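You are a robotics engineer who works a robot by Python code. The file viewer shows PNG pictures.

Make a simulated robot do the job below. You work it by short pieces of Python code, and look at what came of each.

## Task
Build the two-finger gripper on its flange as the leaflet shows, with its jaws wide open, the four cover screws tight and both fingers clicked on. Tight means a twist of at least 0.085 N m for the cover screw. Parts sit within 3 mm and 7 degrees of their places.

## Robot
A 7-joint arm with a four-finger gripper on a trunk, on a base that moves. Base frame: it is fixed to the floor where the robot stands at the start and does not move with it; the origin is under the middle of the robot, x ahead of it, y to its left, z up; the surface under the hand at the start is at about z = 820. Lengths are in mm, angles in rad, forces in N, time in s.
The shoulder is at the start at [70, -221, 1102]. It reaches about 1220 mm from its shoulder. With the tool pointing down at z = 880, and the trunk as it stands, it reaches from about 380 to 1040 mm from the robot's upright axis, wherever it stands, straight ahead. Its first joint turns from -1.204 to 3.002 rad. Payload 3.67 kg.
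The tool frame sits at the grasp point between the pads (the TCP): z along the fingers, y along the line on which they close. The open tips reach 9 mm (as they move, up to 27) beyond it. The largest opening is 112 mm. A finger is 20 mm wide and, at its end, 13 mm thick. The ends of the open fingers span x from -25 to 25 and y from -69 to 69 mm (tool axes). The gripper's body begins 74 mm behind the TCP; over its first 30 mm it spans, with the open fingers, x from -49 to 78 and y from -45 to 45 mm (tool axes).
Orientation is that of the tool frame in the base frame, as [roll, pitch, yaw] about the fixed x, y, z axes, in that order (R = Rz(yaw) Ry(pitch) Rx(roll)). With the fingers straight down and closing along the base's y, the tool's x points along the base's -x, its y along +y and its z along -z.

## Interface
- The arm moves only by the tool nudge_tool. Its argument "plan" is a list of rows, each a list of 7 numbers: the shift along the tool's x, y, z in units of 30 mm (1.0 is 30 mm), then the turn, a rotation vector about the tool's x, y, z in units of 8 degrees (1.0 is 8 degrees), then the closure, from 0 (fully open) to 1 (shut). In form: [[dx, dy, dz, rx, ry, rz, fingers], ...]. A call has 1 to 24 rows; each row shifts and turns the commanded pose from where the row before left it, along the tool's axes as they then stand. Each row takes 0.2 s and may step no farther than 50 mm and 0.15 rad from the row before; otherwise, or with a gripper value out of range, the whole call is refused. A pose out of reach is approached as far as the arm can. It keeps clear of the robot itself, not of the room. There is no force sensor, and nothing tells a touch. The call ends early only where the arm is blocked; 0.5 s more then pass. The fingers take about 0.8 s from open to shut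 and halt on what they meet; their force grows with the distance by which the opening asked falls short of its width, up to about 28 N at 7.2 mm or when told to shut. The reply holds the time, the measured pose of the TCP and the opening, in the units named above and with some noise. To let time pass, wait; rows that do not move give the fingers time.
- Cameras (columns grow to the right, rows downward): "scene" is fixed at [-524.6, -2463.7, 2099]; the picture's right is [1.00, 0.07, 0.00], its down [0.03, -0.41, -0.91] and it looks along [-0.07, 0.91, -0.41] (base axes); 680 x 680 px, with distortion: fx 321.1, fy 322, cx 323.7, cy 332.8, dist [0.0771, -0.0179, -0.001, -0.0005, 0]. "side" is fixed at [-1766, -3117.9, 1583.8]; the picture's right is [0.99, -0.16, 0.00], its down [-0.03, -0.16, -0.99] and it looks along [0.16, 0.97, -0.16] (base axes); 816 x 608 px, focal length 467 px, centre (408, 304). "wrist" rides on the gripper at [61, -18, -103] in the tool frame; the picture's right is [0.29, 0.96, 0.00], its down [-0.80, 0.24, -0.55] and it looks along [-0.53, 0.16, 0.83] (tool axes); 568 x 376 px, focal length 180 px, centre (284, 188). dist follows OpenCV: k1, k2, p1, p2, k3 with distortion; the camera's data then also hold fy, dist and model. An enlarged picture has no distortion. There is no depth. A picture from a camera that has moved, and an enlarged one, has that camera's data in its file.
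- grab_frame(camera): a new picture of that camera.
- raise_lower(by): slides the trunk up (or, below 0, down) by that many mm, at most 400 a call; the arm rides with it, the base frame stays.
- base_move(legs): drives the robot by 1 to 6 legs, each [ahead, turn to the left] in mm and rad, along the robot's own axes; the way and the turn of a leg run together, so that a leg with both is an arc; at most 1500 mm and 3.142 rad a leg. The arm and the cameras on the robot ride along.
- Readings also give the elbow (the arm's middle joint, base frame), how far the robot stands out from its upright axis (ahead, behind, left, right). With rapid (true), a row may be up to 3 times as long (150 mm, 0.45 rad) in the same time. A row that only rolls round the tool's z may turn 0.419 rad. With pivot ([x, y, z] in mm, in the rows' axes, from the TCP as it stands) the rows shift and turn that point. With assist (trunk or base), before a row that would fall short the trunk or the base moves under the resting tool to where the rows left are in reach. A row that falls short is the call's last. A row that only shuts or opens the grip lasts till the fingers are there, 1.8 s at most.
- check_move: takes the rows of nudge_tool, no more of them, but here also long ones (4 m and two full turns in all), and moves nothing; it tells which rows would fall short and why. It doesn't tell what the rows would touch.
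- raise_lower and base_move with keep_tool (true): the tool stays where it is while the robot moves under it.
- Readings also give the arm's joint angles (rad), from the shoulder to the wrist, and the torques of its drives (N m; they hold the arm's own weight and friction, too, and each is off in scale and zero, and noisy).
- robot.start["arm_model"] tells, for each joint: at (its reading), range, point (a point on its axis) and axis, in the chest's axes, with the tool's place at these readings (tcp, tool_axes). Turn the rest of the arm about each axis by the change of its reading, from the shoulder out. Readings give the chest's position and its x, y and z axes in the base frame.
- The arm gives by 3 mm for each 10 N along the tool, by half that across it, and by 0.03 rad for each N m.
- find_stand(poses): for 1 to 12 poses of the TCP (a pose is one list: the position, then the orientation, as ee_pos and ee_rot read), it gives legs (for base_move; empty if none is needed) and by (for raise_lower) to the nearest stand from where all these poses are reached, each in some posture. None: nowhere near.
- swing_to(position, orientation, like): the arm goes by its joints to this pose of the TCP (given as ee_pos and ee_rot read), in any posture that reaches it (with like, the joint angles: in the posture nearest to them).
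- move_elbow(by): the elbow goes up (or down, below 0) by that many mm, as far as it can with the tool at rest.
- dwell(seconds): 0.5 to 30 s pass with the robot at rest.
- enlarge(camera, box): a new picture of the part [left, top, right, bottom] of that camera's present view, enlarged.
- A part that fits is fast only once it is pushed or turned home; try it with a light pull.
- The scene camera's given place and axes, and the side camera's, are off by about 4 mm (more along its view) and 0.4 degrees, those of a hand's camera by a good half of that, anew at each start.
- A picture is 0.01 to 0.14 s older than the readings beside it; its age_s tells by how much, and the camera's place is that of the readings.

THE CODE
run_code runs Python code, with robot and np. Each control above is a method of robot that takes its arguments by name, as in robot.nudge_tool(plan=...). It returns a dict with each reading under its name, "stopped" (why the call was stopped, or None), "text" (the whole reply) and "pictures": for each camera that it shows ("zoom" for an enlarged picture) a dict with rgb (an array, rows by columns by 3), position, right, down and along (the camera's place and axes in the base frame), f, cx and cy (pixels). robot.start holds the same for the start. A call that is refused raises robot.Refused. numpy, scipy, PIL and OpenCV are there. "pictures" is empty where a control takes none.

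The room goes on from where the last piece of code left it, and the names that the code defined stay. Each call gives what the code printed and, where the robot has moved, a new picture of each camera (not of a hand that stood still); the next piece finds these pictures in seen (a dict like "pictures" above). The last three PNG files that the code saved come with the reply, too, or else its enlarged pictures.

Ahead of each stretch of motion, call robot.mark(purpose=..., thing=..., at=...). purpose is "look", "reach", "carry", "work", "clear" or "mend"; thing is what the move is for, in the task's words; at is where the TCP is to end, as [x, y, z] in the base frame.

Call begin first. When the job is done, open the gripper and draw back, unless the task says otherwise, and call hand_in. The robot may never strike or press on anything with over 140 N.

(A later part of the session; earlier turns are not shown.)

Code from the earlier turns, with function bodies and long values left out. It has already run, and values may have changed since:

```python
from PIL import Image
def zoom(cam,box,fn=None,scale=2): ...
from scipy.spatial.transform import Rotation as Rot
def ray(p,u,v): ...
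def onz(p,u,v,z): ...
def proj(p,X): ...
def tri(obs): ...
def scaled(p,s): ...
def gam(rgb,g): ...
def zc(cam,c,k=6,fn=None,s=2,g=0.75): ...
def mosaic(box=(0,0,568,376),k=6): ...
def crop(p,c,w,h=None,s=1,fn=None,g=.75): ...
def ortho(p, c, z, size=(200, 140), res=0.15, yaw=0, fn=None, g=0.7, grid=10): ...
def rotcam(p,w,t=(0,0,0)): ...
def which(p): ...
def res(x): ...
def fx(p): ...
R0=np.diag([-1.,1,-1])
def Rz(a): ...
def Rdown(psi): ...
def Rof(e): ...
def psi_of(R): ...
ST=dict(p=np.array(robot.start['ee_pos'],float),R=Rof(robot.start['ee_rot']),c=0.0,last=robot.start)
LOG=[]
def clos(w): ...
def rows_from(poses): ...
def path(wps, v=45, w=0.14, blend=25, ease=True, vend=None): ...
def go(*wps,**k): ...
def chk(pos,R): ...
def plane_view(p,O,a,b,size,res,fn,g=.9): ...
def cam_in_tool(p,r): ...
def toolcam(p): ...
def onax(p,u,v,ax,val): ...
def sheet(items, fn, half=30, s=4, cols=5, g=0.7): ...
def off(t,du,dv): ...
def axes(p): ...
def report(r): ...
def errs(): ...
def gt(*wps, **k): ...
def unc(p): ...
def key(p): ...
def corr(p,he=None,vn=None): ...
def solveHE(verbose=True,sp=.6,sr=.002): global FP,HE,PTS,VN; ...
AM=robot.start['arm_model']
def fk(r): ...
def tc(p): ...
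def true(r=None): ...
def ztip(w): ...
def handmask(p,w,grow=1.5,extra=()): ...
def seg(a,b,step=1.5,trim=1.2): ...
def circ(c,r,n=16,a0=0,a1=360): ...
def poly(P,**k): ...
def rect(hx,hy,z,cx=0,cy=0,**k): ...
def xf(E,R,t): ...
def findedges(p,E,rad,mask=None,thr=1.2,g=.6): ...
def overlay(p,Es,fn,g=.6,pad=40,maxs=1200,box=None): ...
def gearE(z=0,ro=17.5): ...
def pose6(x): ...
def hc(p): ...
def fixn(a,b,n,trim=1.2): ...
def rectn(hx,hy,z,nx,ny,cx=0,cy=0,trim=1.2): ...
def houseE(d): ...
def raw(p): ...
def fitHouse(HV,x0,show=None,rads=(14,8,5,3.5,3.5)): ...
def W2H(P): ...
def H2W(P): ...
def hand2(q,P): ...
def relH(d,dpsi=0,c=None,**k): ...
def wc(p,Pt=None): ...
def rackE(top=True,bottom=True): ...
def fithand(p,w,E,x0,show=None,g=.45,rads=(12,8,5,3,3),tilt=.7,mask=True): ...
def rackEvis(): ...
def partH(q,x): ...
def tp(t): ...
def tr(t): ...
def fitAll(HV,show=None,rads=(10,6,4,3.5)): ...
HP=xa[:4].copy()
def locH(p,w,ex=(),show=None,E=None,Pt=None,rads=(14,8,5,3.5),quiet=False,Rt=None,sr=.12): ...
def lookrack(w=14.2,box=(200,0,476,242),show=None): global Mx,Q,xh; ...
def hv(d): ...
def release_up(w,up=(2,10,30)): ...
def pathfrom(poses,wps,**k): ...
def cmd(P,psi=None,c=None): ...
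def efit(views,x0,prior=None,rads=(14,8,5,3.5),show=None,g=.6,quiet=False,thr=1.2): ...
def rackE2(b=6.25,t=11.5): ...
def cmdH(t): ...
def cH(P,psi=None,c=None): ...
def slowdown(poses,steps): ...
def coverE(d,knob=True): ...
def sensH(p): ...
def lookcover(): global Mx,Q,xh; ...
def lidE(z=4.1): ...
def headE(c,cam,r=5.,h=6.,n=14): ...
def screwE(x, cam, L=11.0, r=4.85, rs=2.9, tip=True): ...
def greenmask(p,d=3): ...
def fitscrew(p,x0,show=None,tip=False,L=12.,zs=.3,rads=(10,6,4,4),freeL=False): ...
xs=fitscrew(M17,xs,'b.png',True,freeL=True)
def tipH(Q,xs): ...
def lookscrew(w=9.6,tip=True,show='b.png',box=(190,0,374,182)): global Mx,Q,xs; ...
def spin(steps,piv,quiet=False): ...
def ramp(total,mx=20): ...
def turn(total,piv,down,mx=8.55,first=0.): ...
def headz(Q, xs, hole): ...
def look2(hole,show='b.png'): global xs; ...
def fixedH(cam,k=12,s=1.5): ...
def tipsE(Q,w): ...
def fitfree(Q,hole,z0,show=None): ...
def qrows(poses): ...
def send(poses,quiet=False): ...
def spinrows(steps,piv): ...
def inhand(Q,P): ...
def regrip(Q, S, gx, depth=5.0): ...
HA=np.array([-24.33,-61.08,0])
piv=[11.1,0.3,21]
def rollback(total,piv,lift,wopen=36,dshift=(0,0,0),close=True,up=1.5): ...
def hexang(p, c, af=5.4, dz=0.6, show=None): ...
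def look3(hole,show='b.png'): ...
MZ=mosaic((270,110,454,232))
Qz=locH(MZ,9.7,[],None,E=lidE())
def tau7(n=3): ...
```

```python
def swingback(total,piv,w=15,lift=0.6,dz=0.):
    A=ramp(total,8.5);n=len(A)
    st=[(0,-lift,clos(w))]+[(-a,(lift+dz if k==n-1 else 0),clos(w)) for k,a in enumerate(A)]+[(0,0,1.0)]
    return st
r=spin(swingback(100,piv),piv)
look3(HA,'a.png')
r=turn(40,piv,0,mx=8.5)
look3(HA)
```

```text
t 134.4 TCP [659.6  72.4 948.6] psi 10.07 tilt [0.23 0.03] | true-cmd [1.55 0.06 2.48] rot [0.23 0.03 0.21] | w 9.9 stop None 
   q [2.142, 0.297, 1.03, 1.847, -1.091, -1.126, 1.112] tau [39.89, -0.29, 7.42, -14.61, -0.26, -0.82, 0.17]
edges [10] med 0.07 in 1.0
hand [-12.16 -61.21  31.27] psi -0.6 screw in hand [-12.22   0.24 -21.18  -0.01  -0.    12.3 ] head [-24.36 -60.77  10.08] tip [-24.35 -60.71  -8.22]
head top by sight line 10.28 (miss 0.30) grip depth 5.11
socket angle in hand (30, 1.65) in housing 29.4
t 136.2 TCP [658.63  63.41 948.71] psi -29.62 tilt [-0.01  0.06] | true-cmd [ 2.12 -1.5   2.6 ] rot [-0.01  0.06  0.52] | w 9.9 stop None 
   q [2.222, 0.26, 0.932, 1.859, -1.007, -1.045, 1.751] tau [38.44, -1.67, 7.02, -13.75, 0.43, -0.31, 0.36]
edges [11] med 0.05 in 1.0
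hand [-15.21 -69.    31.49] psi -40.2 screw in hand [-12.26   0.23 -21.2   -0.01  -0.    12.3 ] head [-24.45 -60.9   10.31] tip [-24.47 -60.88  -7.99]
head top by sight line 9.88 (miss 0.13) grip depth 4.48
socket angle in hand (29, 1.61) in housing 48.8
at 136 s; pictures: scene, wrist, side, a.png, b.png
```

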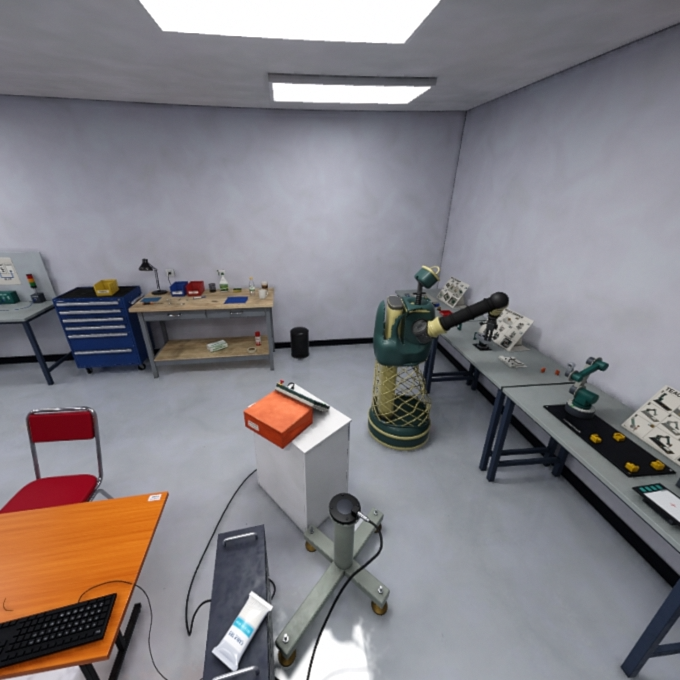

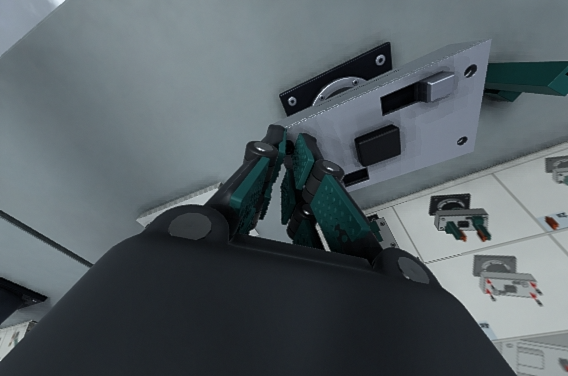

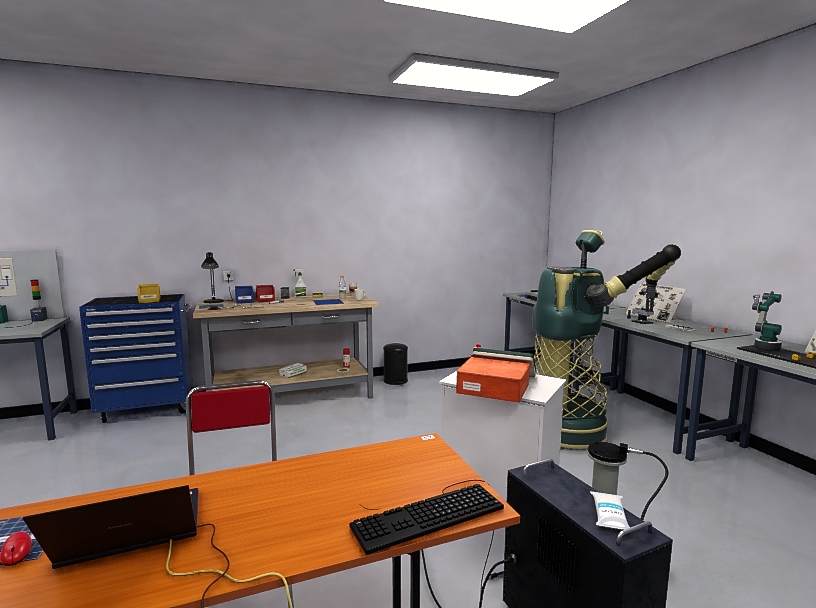

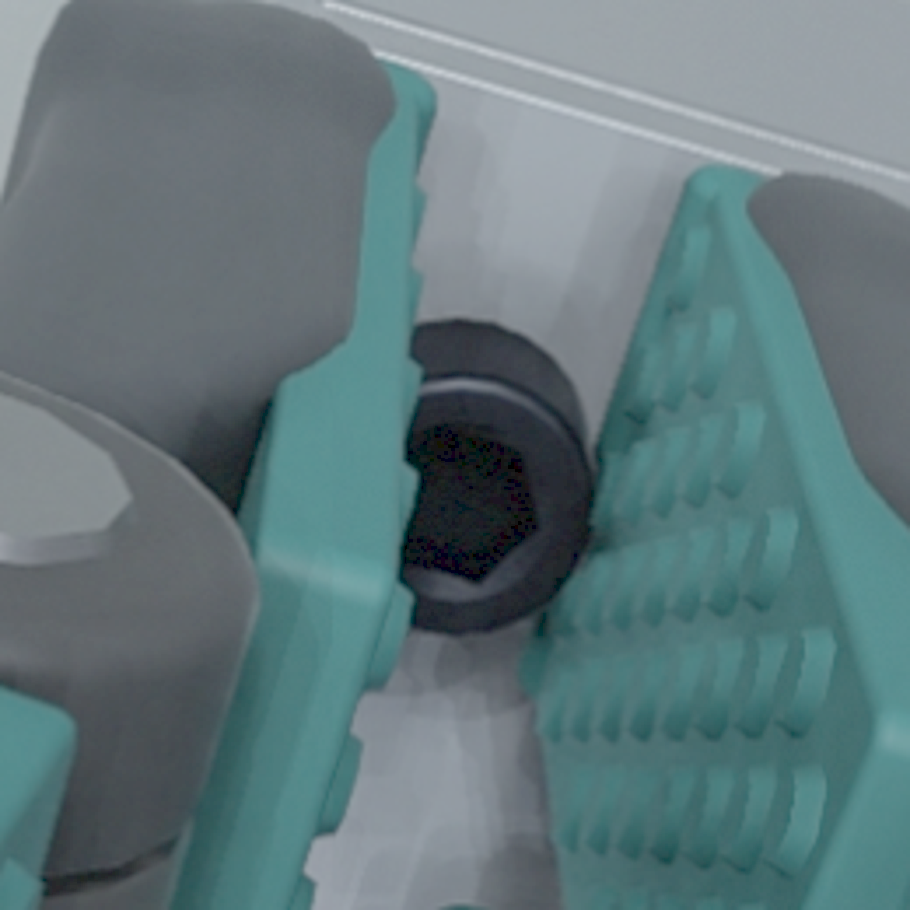

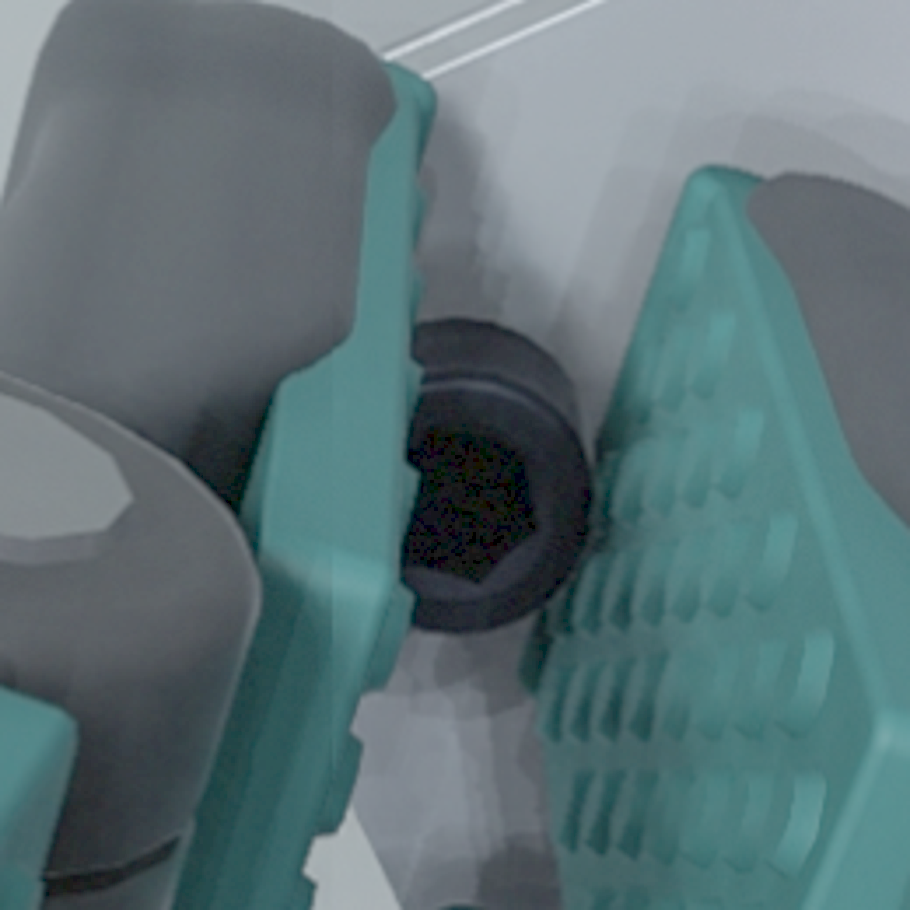

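```python
def jaxes(r):
    q=np.array(r['joint angles'])-np.array(AM['at']);R=np.eye(3);t=np.zeros(3);out=[]
    for i in range(7):
        ax=np.array(AM['axis'][i])/np.linalg.norm(AM['axis'][i]);pt=np.array(AM['point'][i])
        out.append((R@ax,R@pt+t))
        Ri=Rot.from_rotvec(ax*q[i]).as_matrix();t=t+R@(pt-Ri@pt);R=R@Ri
    return out,R@np.array(AM['tcp'])+t,R@np.array(AM['tool_axes']).T
def twist(r,pv=None,tau=None):
    pv=piv if pv is None else pv
    J,P,R=jaxes(r);S=P+R@np.array([pv[0],pv[1],24.]);tau=np.array(r['joint torques'] if tau is None else tau)[4:]-[-.06,-.02,.21]
    A=np.array([np.r_[np.cross(a,(S-pt)/1000)[:2],-a[2]] for a,pt in J[4:]])
    return np.linalg.solve(A,tau)   # force on the screw x,y (N), clockwise twist (N m)
for L in LOG[-16:]:print(L['r']['time_s'],twist(L['r']))
r=turn(55,[12.2,.3,21],0,mx=8.5);piv=[12.2,.3,21]
look3(HA);print(twist(r))
```

```text
82.1 [ 1.4   1.08 -0.03]
86.3 [-1.17 -3.97 -0.07]
91.3 [-0.84 -0.25 -0.03]
95.9 [ 2.34 -0.49  0.05]
100.2 [-2.8  -1.73  0.05]
105.1 [-0.07  0.22  0.06]
106.2 [-0.74  0.47  0.06]
110.8 [3.11 0.27 0.05]
115.1 [ 2.72 -0.7  -0.02]
120.1 [ 3.65 -1.59 -0.  ]
123.5 [3.21 0.68 0.1 ]
126.8 [ 0.84 -1.48  0.16]
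128.7 [0.6  1.12 0.05]
130.4 [-0.51  1.68  0.04]
134.4 [-0.12 -3.36 -0.  ]
136.2 [-2.23 -0.47  0.17]
t 138.1 TCP [648.71  57.55 948.83] psi -84.95 tilt [ 0.02 -0.12] | true-cmd [ 1.88 -1.56  2.71] rot [ 0.02 -0.12  0.23] | w 9.9 stop None 
   q [2.363, 0.162, 0.766, 1.89, -0.822, -0.894, 2.597] tau [36.57, 0.07, 4.82, -15.05, 0.35, 0.09, 0.15]
edges [9] med 0.13 in 1.0
hand [-25.8  -73.04  31.56] psi -95.6 screw in hand [-12.31   0.2  -21.22  -0.02  -0.    12.3 ] head [-24.37 -60.78  10.35] tip [-24.33 -60.77  -7.95]
head top by sight line 9.60 (miss 0.05) grip depth 4.14
socket angle in hand (31, 1.49) in housing 55.4
[-1.9   1.43 -0.04]
at 138 s; pictures: scene, wrist, side, b.png
```

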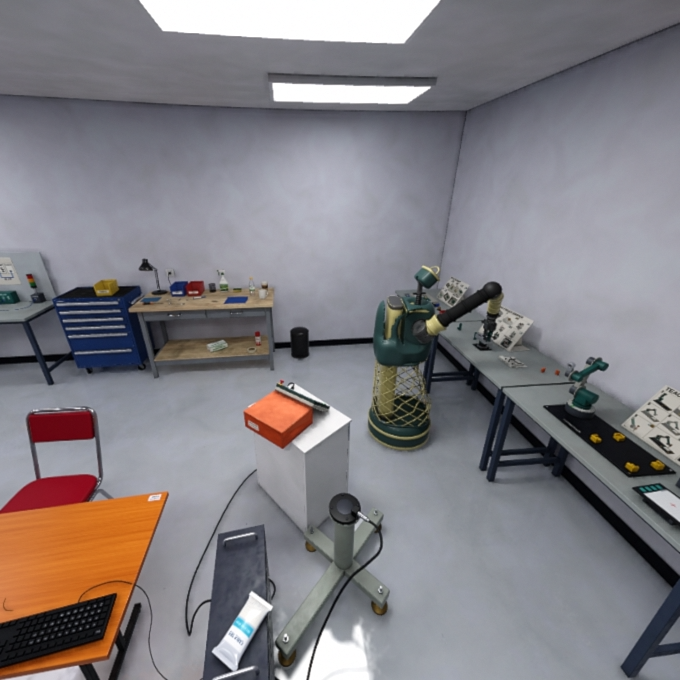

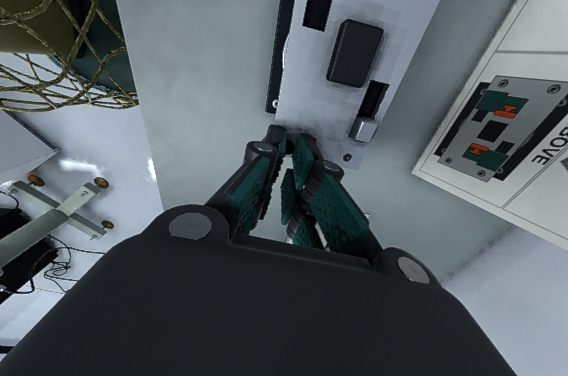

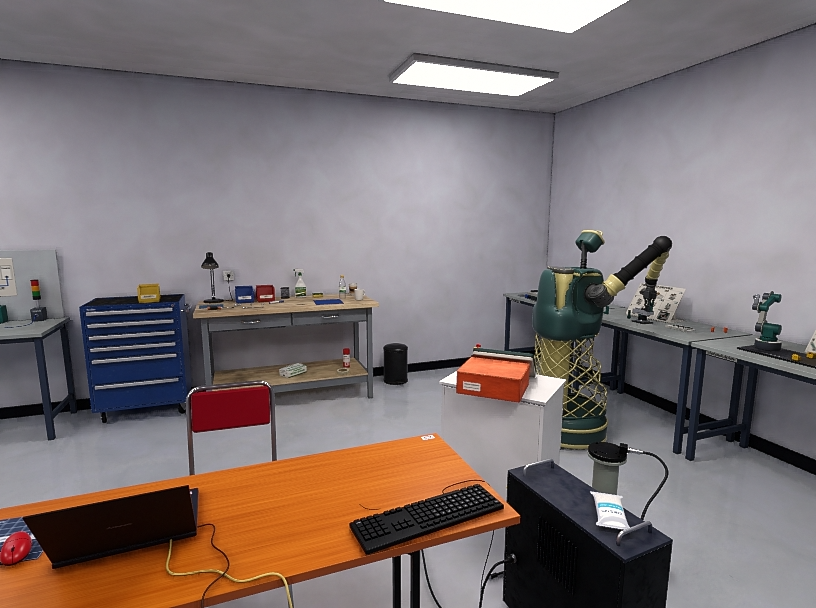

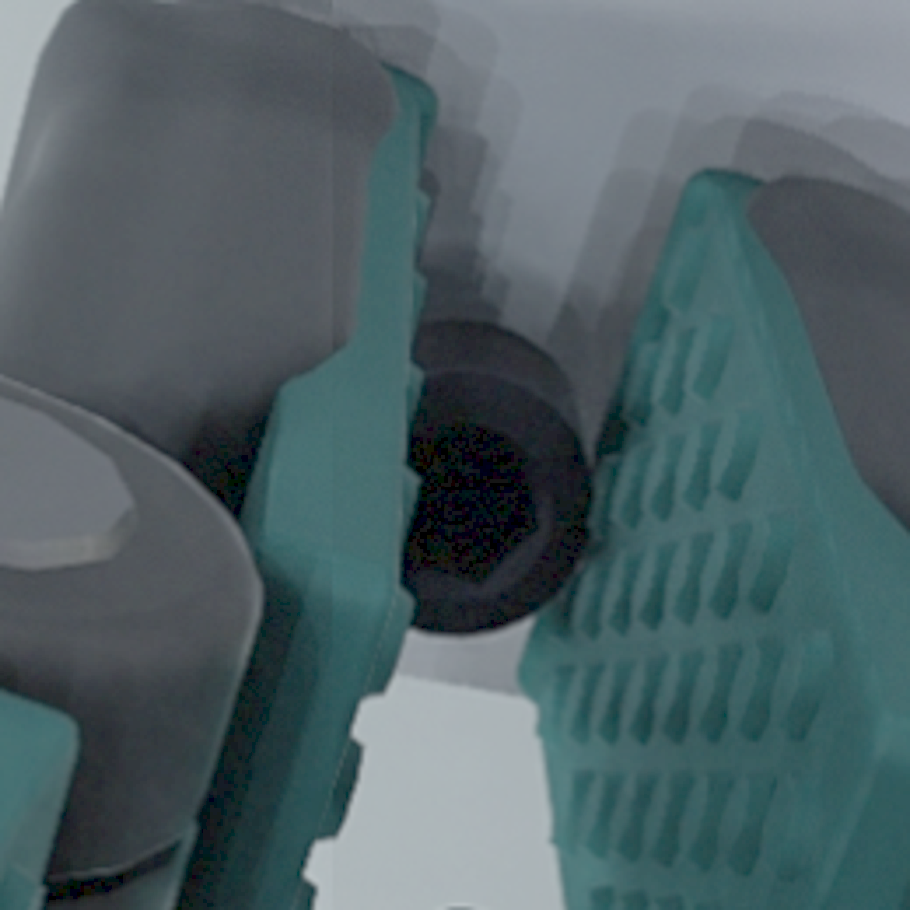

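```python
r=send(rollback(330,piv,0.0,close=False,wopen=38))
Mx=mosaic((190,0,374,182));Q=locH(Mx,20,[[(x,y,z) for x in(5,18) for y in(-6,6) for z in(20,42)]],E=lidE())
HA=np.array([-24.37,-60.85,0])
S=fitfree(Q,HA,9.8,'b.png');print(S,hexang(Q,S))
m=greenmask(Q)
x=efit([(Q,m,lambda x:headE(x,Q['position'],x[3],x[4],20))],[*S,4.85,5.8],lambda x:(x[:2]-HA[:2])/.1,rads=(4,4),g=.5,thr=1.);print(x)
q,E,x=fixedH('side');c=proj(q,[-24,-61,5]);overlay(q,[np.vstack([circ((-24,-61,z),4.85,16) for z in(4.1,9.8)])+[15,-3,0,0,0,0]],'a.png',box=(int(c[0]-100),int(c[1]-90),int(c[0]+100),int(c[1]+60)),g=.6)
```

```text
t 143.0 TCP [642.42  59.67 949.12] psi -114.79 tilt [0.02 0.04] | true-cmd [ 1.83 -0.72  3.01] rot [0.02 0.04 0.39] | w 19.6 stop None 
   q [1.829, 0.436, 1.412, 1.902, -1.363, -1.45, -2.845] tau [40.6, -3.79, 11.11, -10.15, -0.24, 0.42, 0.27]
edges [131] med 0.46 in 0.95
corr [-0.8  -0.09  0.62  0.04  0.08  0.06] hand in housing [-32.52 -70.43  32.5 ] psi -125.44 tilt [0.07 0.12]
edges [30] med 0.27 in 1.0
[-24.29 -60.89  11.47] (0, 1.32)
edges [30] med 0.21 in 1.0
[-24.27 -60.87  11.71   4.76   6.09]
at 143 s; pictures: scene, wrist, side, b.png, a.png
```

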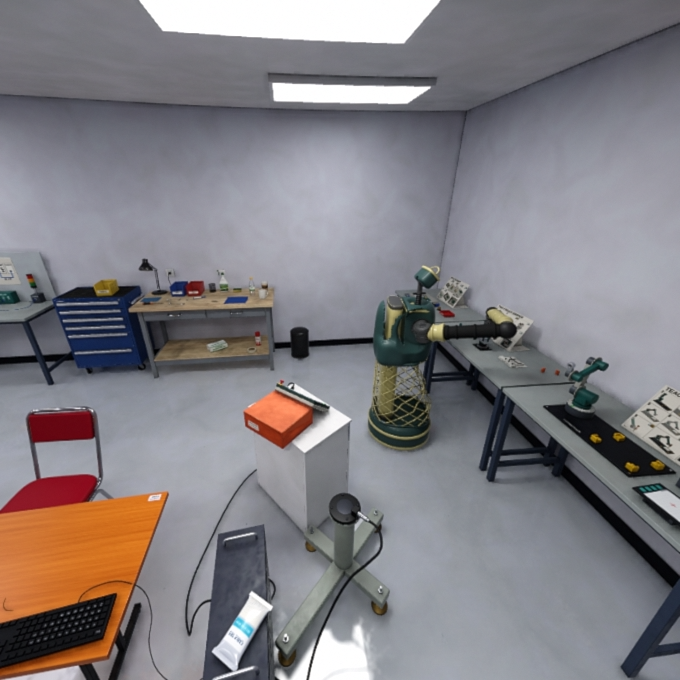

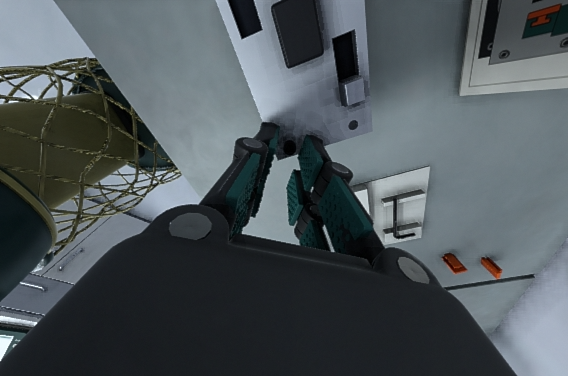

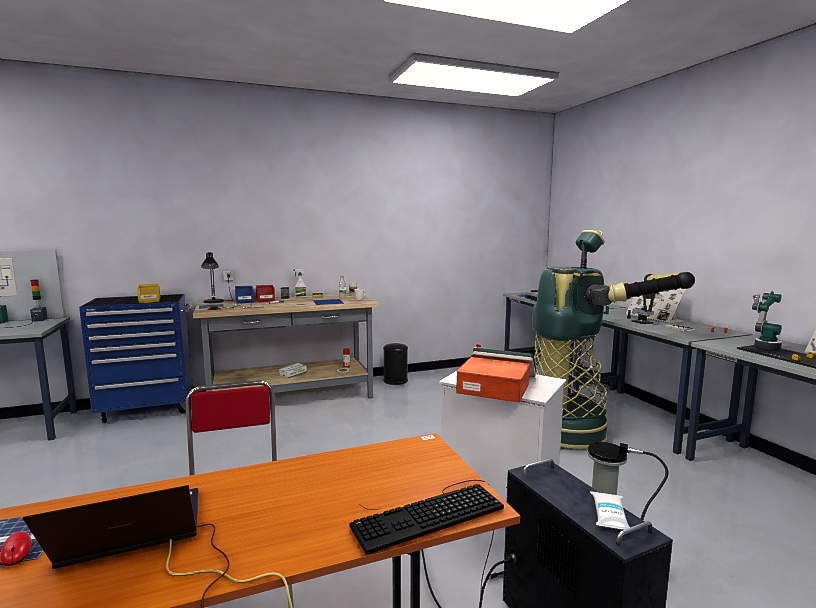

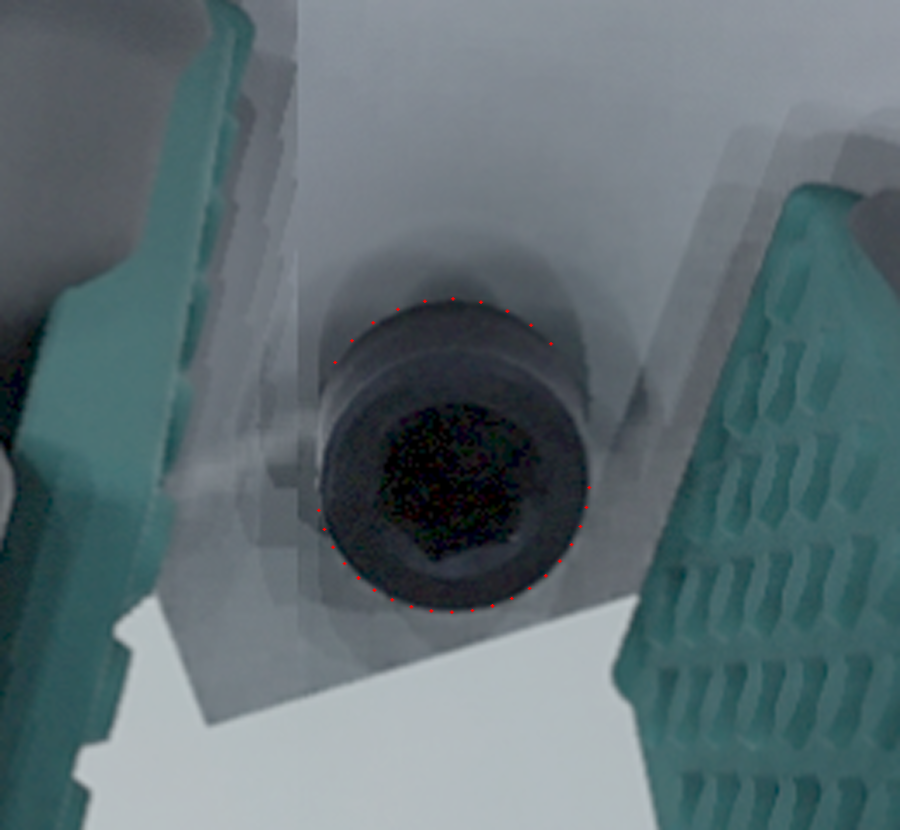

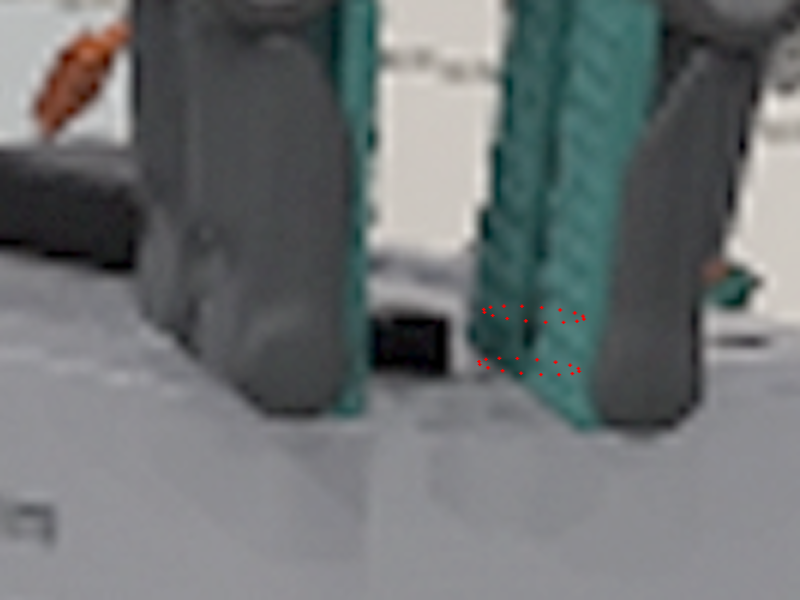

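```python
S=np.array([-24.5,-61.3,9.7])
r=regrip(Q,S,11.6,4.5)
piv=[11.6,.3,21];xs[:3]=[-11.6,.3,-21.6]
def look4(show=None):
    global Mx,xs
    Mx=mosaic((245,112,339,174))
    xs=fitscrew(Mx,xs,None,False,L=12.3);a=hexang(hc(Mx),xs[:3]);tw=twist(ST['last'],[-xs[0],xs[1]])
    print('   screw x %.2f socket in hand'%xs[0],a,'force',tw[:2],'twist %.2f'%tw[2])
    if show:crop(Mx,proj(hc(Mx),xs[:3]-[0,0,3]),200,200,3,show,g=.45)
    return a[0]
a0=look4('a.png')
for k in range(4):
    r=turn(55,piv,0,mx=8.5);a=look4('b.png')
    if 7<(a-a0)%60<57:break
```

```text
screw in hand [-12.09   1.3  -22.79] shift [-0.49  1.   -1.19]
t 144.5 TCP [643.98  59.72 948.32] psi -114.64 tilt [ 0.25 -0.18] | true-cmd [ 2.32 -0.83  3.4 ] rot [ 0.25 -0.18  0.54] | w 10.0 stop None 
   q [1.829, 0.438, 1.41, 1.902, -1.367, -1.445, -2.85] tau [40.44, -3.14, 9.74, -8.85, 0.16, 0.03, 0.25]
edges [9] med 0.13 in 0.89
   screw x -11.48 socket in hand (59, 1.51) force [-0.85  0.32] twist 0.05
t 146.4 TCP [636.46  67.59 949.27] psi -169.78 tilt [-0.11 -0.16] | true-cmd [ 1.07 -1.65  4.36] rot [-0.11 -0.16  0.44] | w 10.0 stop None 
   q [1.887, 0.41, 1.344, 1.906, -1.328, -1.391, -1.88] tau [39.76, -3.66, 10.21, -10.8, 0.11, 0.75, 0.04]
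edges [9] med 0.36 in 1.0
   screw x -11.45 socket in hand (58, 1.24) force [-0.42  3.22] twist -0.13
t 148.3 TCP [640.35  77.31 948.39] psi 135.00 tilt [-0.09  0.27] | true-cmd [ 1.43 -2.06  3.47] rot [-0.09  0.27  0.26] | w 9.2 stop None 
   q [1.95, 0.374, 1.272, 1.881, -1.269, -1.33, -0.939] tau [40.32, -2.81, 9.3, -12.69, -0.43, 0.42, 0.22]
edges [8] med 0.13 in 0.88
   screw x -11.42 socket in hand (3, 1.31) force [1.82 1.53] twist 0.04
t 150.3 TCP [650.42  81.12 948.51] psi 80.18 tilt [-0.    0.23] | true-cmd [ 1.19 -1.16  3.59] rot [-0.    0.23  0.48] | w 9.2 stop None 
   q [2.018, 0.34, 1.187, 1.855, -1.206, -1.257, -0.028] tau [40.79, -1.6, 9.09, -14.48, -0.45, -0.1, 0.31]
edges [9] med 0.12 in 1.0
   screw x -11.40 socket in hand (6, 1.42) force [ 1.7  -0.68] twist 0.12
t 152.1 TCP [658.66  74.38 948.97] psi 24.80 tilt [0.13 0.09] | true-cmd [ 1.12 -1.11  4.06] rot [0.13 0.09 0.14] | w 9.2 stop None 
   q [2.108, 0.311, 1.073, 1.845, -1.122, -1.164, 0.876] tau [39.4, -2.12, 7.83, -12.95, 0.17, -0.25, 0.15]
edges [8] med 0.24 in 1.0
   screw x -11.24 socket in hand (53, 1.59) force [-1.33 -0.61] twist -0.06
at 152 s; pictures: scene, wrist, side, a.png, b.png
```

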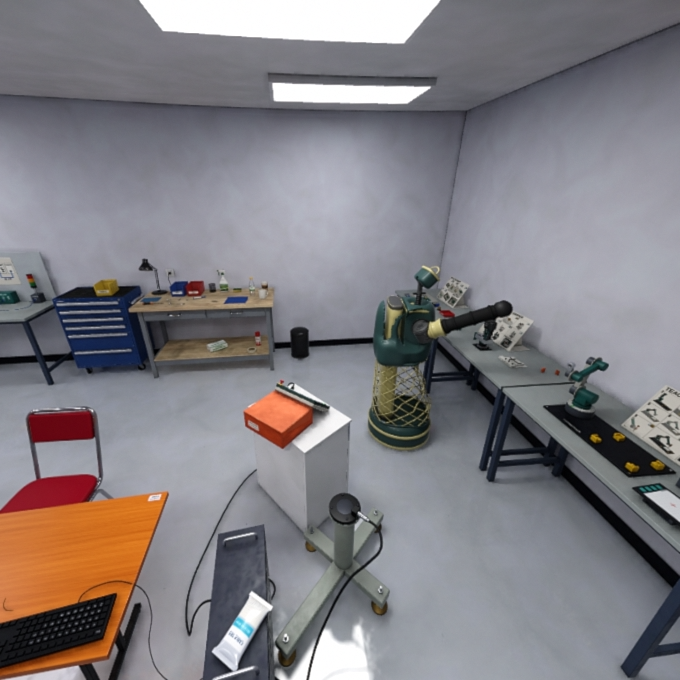

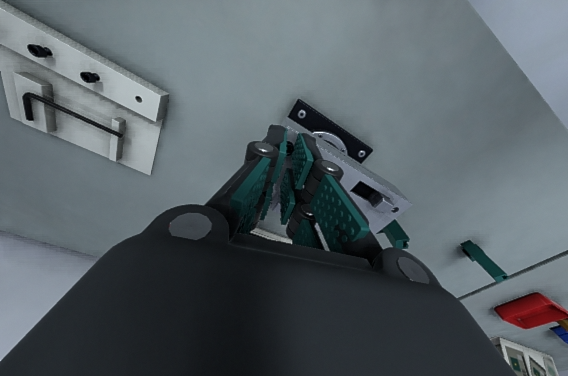

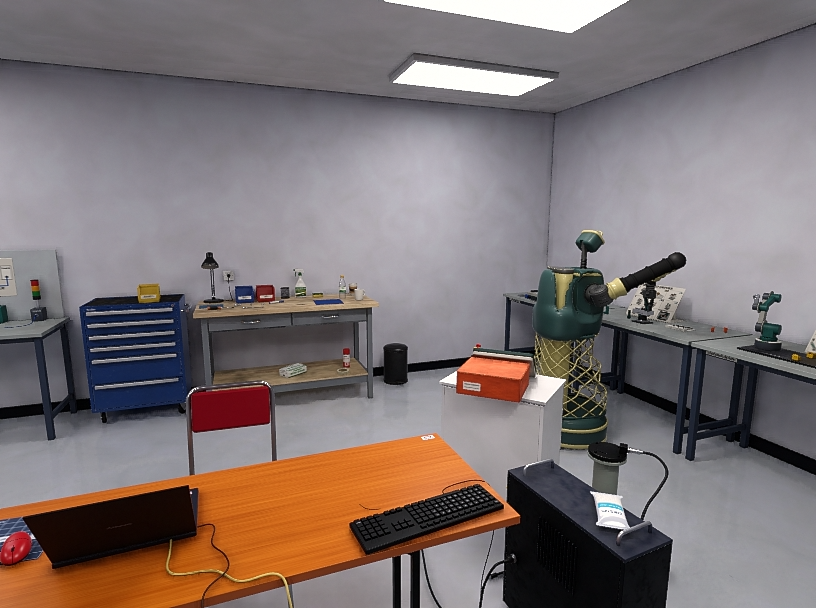

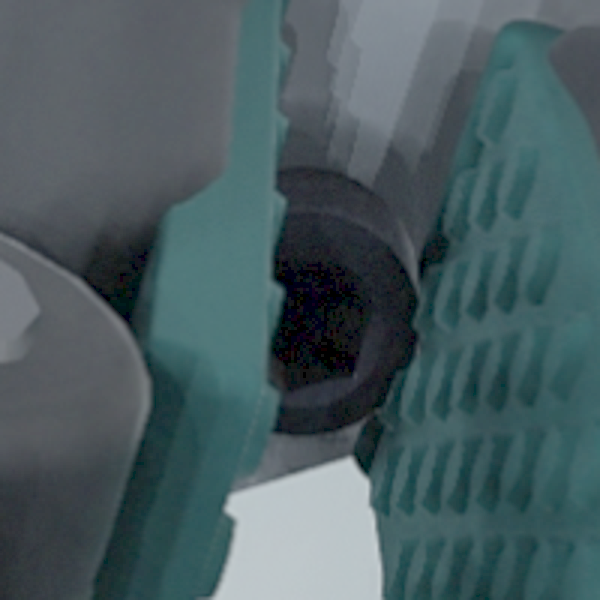

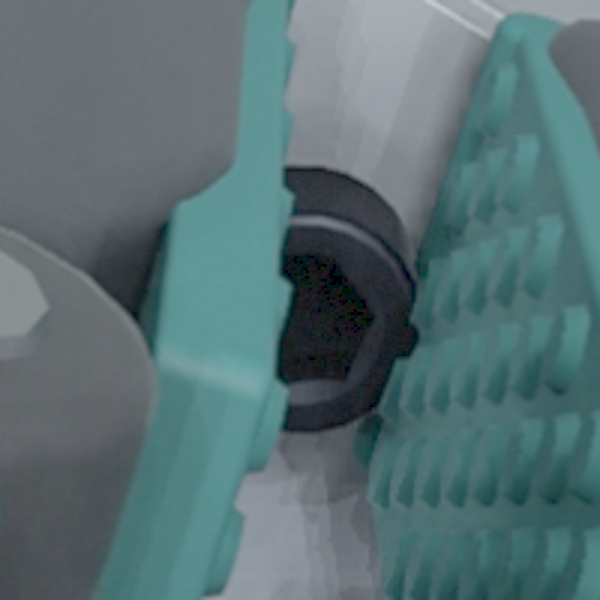

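```python
def avtw(n=2):
    T=[ST['last']['joint torques']]+[robot.dwell(seconds=.5)['joint torques'] for i in range(n)]
    T=np.array(T);tw=twist(ST['last'],[-xs[0],xs[1]],T.mean(0));print('   tau7',T[:,6],'-> force',tw[:2],'twist %.3f'%tw[2]);return tw
for k in range(4):
    r=spin([(2.5,0,1.0),(2,0,1.0),(1,0,1.0),(.5,0,1.0)],piv,quiet=True);print(r['gripper_width'],r['joint angles'][6],'psi true-cmd %.2f'%(psi_of(true()[1])-psi_of(ST['R'])))
    look4('b.png');avtw(2)
```

```text
9.0 0.967 psi true-cmd 0.47
edges [8] med 0.2 in 1.0
   screw x -11.51 socket in hand (0, 1.57) force [-0.71  0.83] twist 0.13
   tau7 [0.35 0.26 0.25] -> force [-0.02  1.01] twist 0.066
9.0 1.059 psi true-cmd 0.71
edges [8] med 0.28 in 1.0
   screw x -11.49 socket in hand (3, 1.55) force [-0.5   0.56] twist 0.06
   tau7 [0.28 0.38 0.32] -> force [-0.12  0.02] twist 0.116
9.0 1.164 psi true-cmd 0.57
edges [8] med 0.32 in 1.0
   screw x -11.53 socket in hand (8, 1.53) force [-0.56  1.65] twist 0.00
   tau7 [0.23 0.29 0.27] -> force [-0.01  1.33] twist 0.038
9.6 1.253 psi true-cmd 0.58
edges [8] med 0.22 in 1.0
   screw x -11.56 socket in hand (9, 1.52) force [-0.23 -0.23] twist 0.08
   tau7 [0.29 0.28 0.32] -> force [-0.27 -0.39] twist 0.091
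at 160 s; pictures: scene, wrist, side, b.png
```

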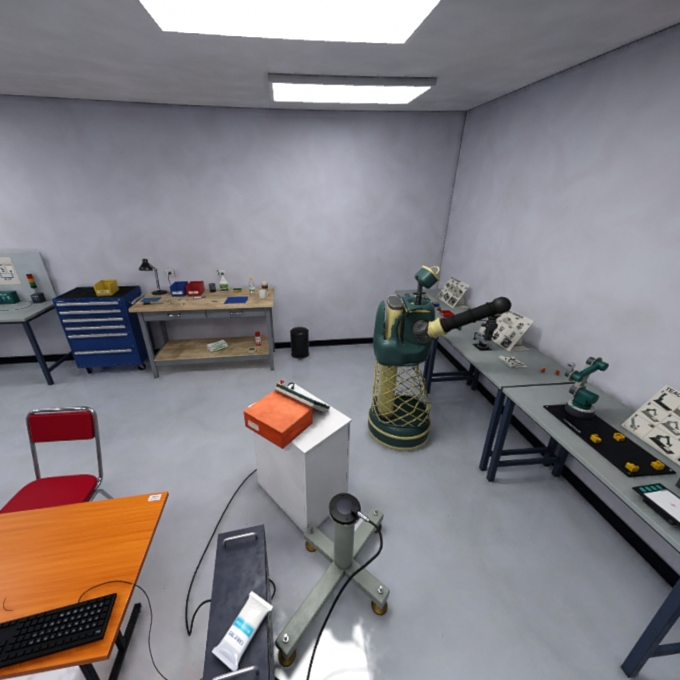

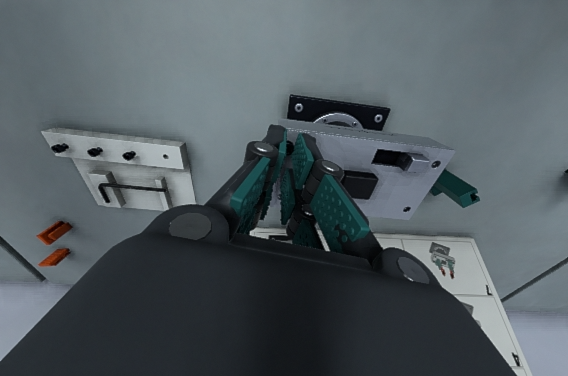

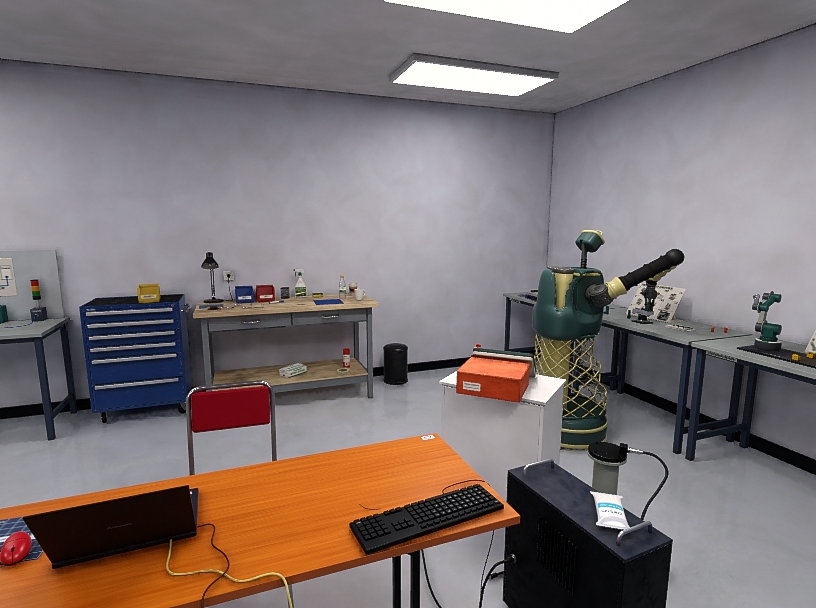

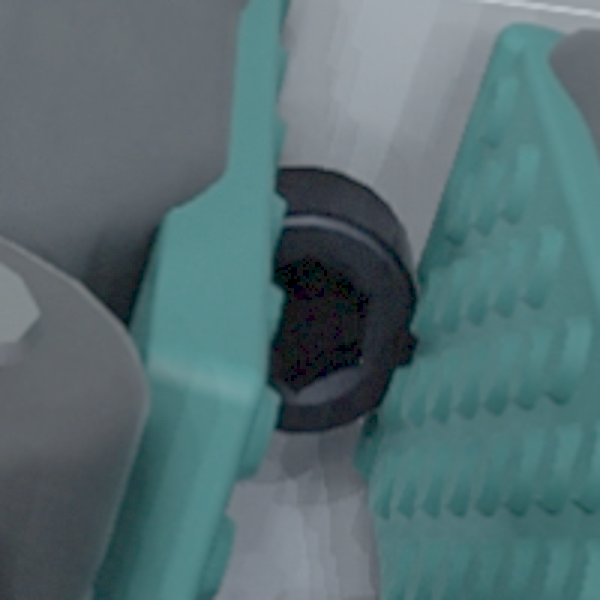

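```python
def handmove(d,n=3,c=None,quiet=True):
    p0=ST['p'].copy();Rr=ST['R'];dw=Rr@R0@np.array(d,float)
    return send([(p0+dw*(k+1)/n,Rr,ST['c'] if c is None else c) for k in range(n)],quiet)
for d in(1.8,1.5,1.5):
    r=handmove([d,0,0]);print(r['gripper_width'],true()[0]-ST['p'])
    look4('b.png')
```

```text
9.6 [ 0.06 -0.84  4.68]
edges [8] med 0.22 in 1.0
   screw x -11.56 socket in hand (8, 1.57) force [ 7.85 -0.38] twist 0.11
9.6 [-1.16 -0.83  4.22]
edges [8] med 0.26 in 1.0
   screw x -11.55 socket in hand (9, 1.61) force [11.06  0.13] twist 0.09
9.6 [-2.79 -0.27  4.49]
edges [8] med 0.28 in 1.0
   screw x -11.57 socket in hand (9, 1.6) force [12.88  0.46] twist 0.01
at 162 s; pictures: scene, wrist, side, b.png
```

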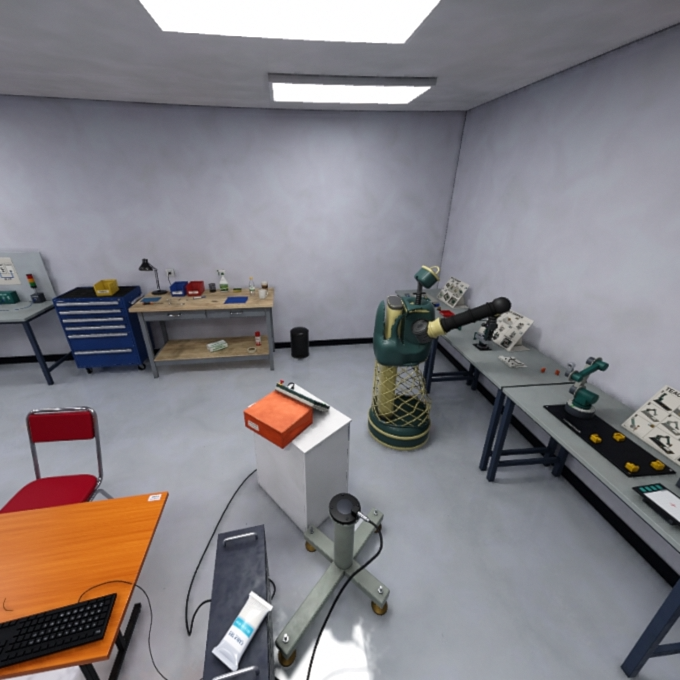

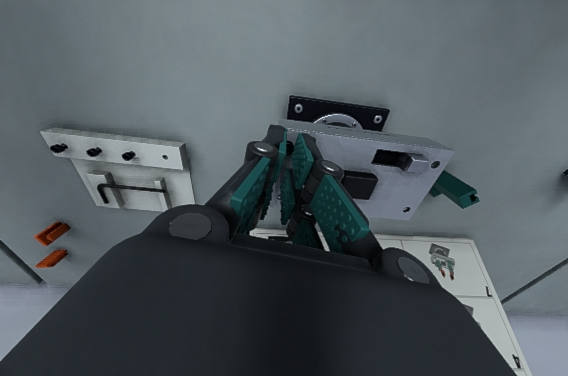

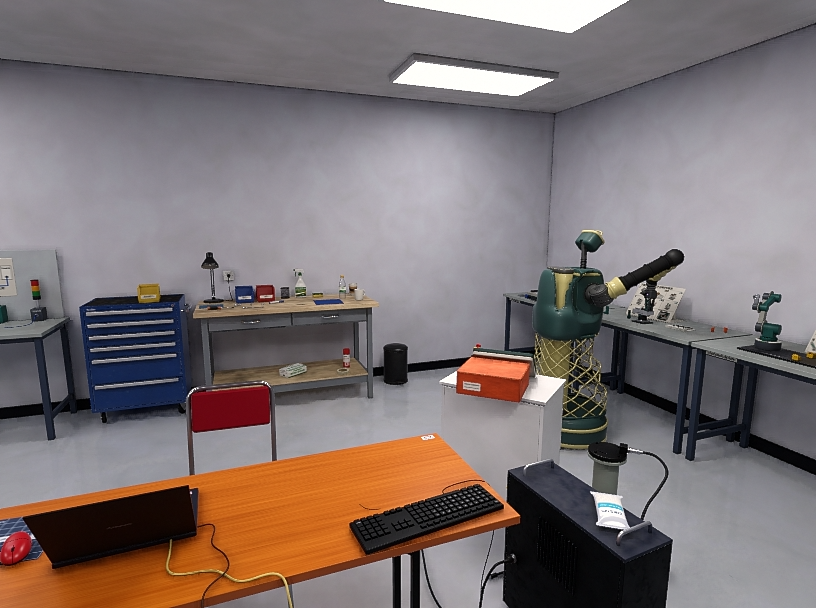

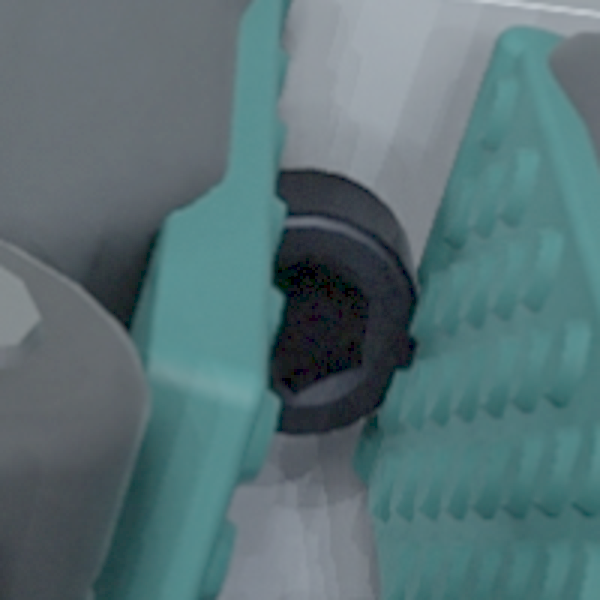

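```python
def force7(r,tau0,tau=None):
    J,P,R=jaxes(r);S=P+R@np.array([piv[0],piv[1],24.]);d=np.array(r['joint torques'] if tau is None else tau)-tau0
    A=np.array([np.r_[np.cross(a,(S-pt)/1000),-a[2]] for a,pt in J]);w=1/np.array([.9,.6,.5,.8,.1,.1,.045])
    return np.linalg.lstsq(A*w[:,None],d*w,rcond=None)[0]
tau0=np.mean([L['r']['joint torques'] for L in LOG[-5:-3]],0);print(tau0)
for L in LOG[-3:]:print(L['r']['joint torques'],force7(L['r'],tau0))
for d in(2.1,2.1):
    r=handmove([d,0,0]);print(r['gripper_width'],true()[0]-ST['p'],r['joint torques'],force7(r,tau0))
    look4('b.png')
    if xs[0]<-12.3:break
```

```text
[ 38.27  -1.98   7.51 -13.44   0.09   0.12   0.26]
[37.97, -1.24, 6.16, -17.05, -1.69, 0.46, 0.32] [ 7.8  -0.66 -2.11  0.05]
[39.76, -0.36, 6.99, -20.18, -2.34, 0.82, 0.3] [11.24 -0.14  0.32  0.03]
[40.38, 0.69, 6.98, -21.77, -2.73, 1.04, 0.23] [13.28  0.01  1.03 -0.04]
9.6 [-4.56 -0.95  3.8 ] [40.37, 2.2, 5.39, -24.28, -4.49, 1.49, 0.28] [21.05 -0.55 -1.36  0.01]
edges [8] med 0.33 in 1.0
   screw x -11.58 socket in hand (9, 1.57) force [21.13 -0.29] twist 0.07
9.6 [-6.76 -0.88  4.93] [42.86, 3.76, 5.32, -28.6, -5.59, 1.98, 0.27] [26.63 -0.24  0.52  0.  ]
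edges [8] med 0.35 in 1.0
   screw x -12.24 socket in hand (13, 1.59) force [26.36  0.15] twist 0.06
at 164 s; pictures: scene, wrist, side, b.png
```

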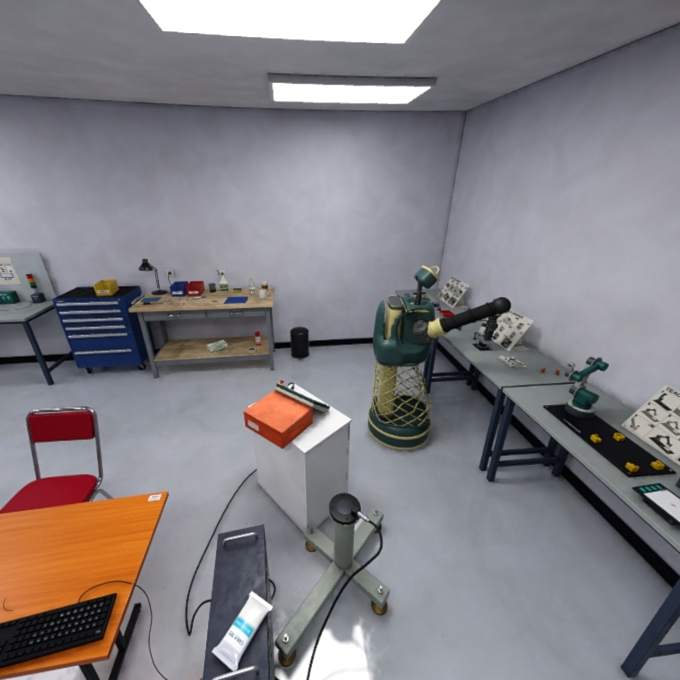

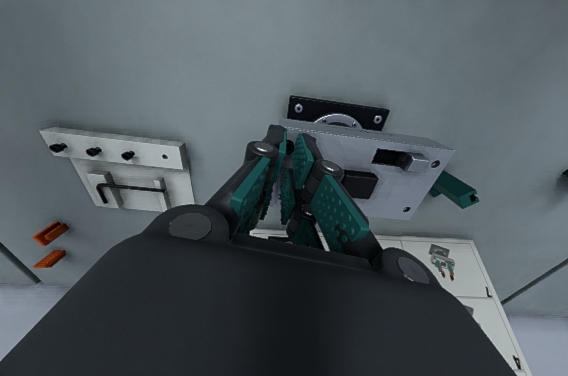

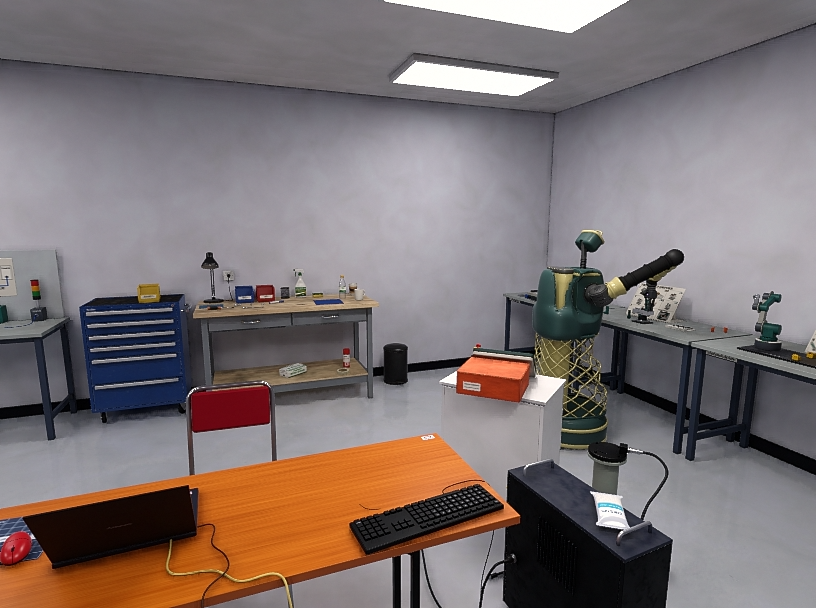

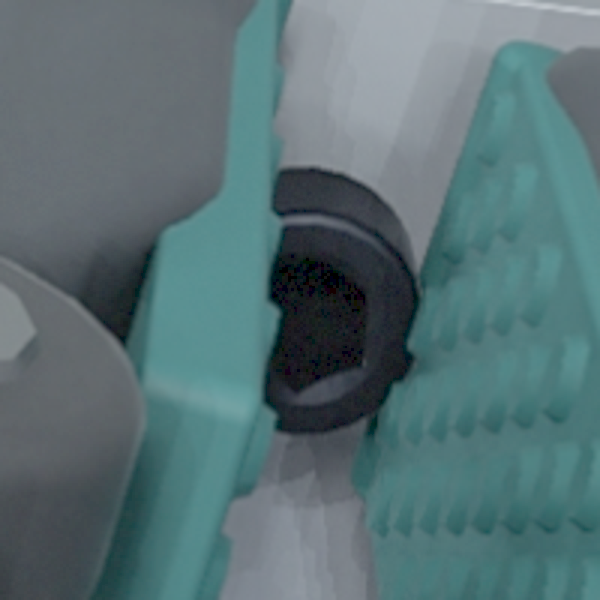

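```python
r=handmove([-8.3,0,0.6],4);piv=[12.2,.3,21]
a=look4('a.png');print('housing angle',(a+psi_of(true()[1])-HP[3])%60)
for k in range(2):
    r=turn(35,piv,0,mx=8.5);a=look4('b.png');print('housing angle',(a+psi_of(true()[1])-HP[3])%60)
```

```text
edges [8] med 0.36 in 1.0
   screw x -12.87 socket in hand (11, 1.63) force [ 0.7  -1.84] twist 0.04
housing angle 1.1548472811430344
t 165.9 TCP [657.8   63.26 949.82] psi -34.17 tilt [ 0.23 -0.01] | true-cmd [ 1.03 -0.52  4.31] rot [ 0.23 -0.01  0.21] | w 9.6 stop None 
   q [2.229, 0.258, 0.922, 1.862, -0.998, -1.035, 1.824] tau [37.45, -0.73, 6.26, -14.23, 0.06, -0.43, 0.12]
edges [9] med 0.31 in 1.0
   screw x -12.24 socket in hand (44, 1.7) force [-1.3  -1.31] twist -0.07
housing angle 59.133662701688166
t 167.3 TCP [651.82  58.83 950.52] psi -68.92 tilt [-0.02 -0.23] | true-cmd [ 0.95 -0.56  5.  ] rot [-0.02 -0.23  0.5 ] | w 9.6 stop None 
   q [2.313, 0.204, 0.826, 1.88, -0.899, -0.949, 2.37] tau [34.75, -0.57, 4.62, -14.07, 0.09, -0.59, 0.24]
edges [9] med 0.27 in 1.0
   screw x -11.94 socket in hand (14, 1.43) force [-1.52 -1.87] twist 0.05
housing angle 54.37918790805932
at 167 s; pictures: scene, wrist, side, a.png, b.png
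```

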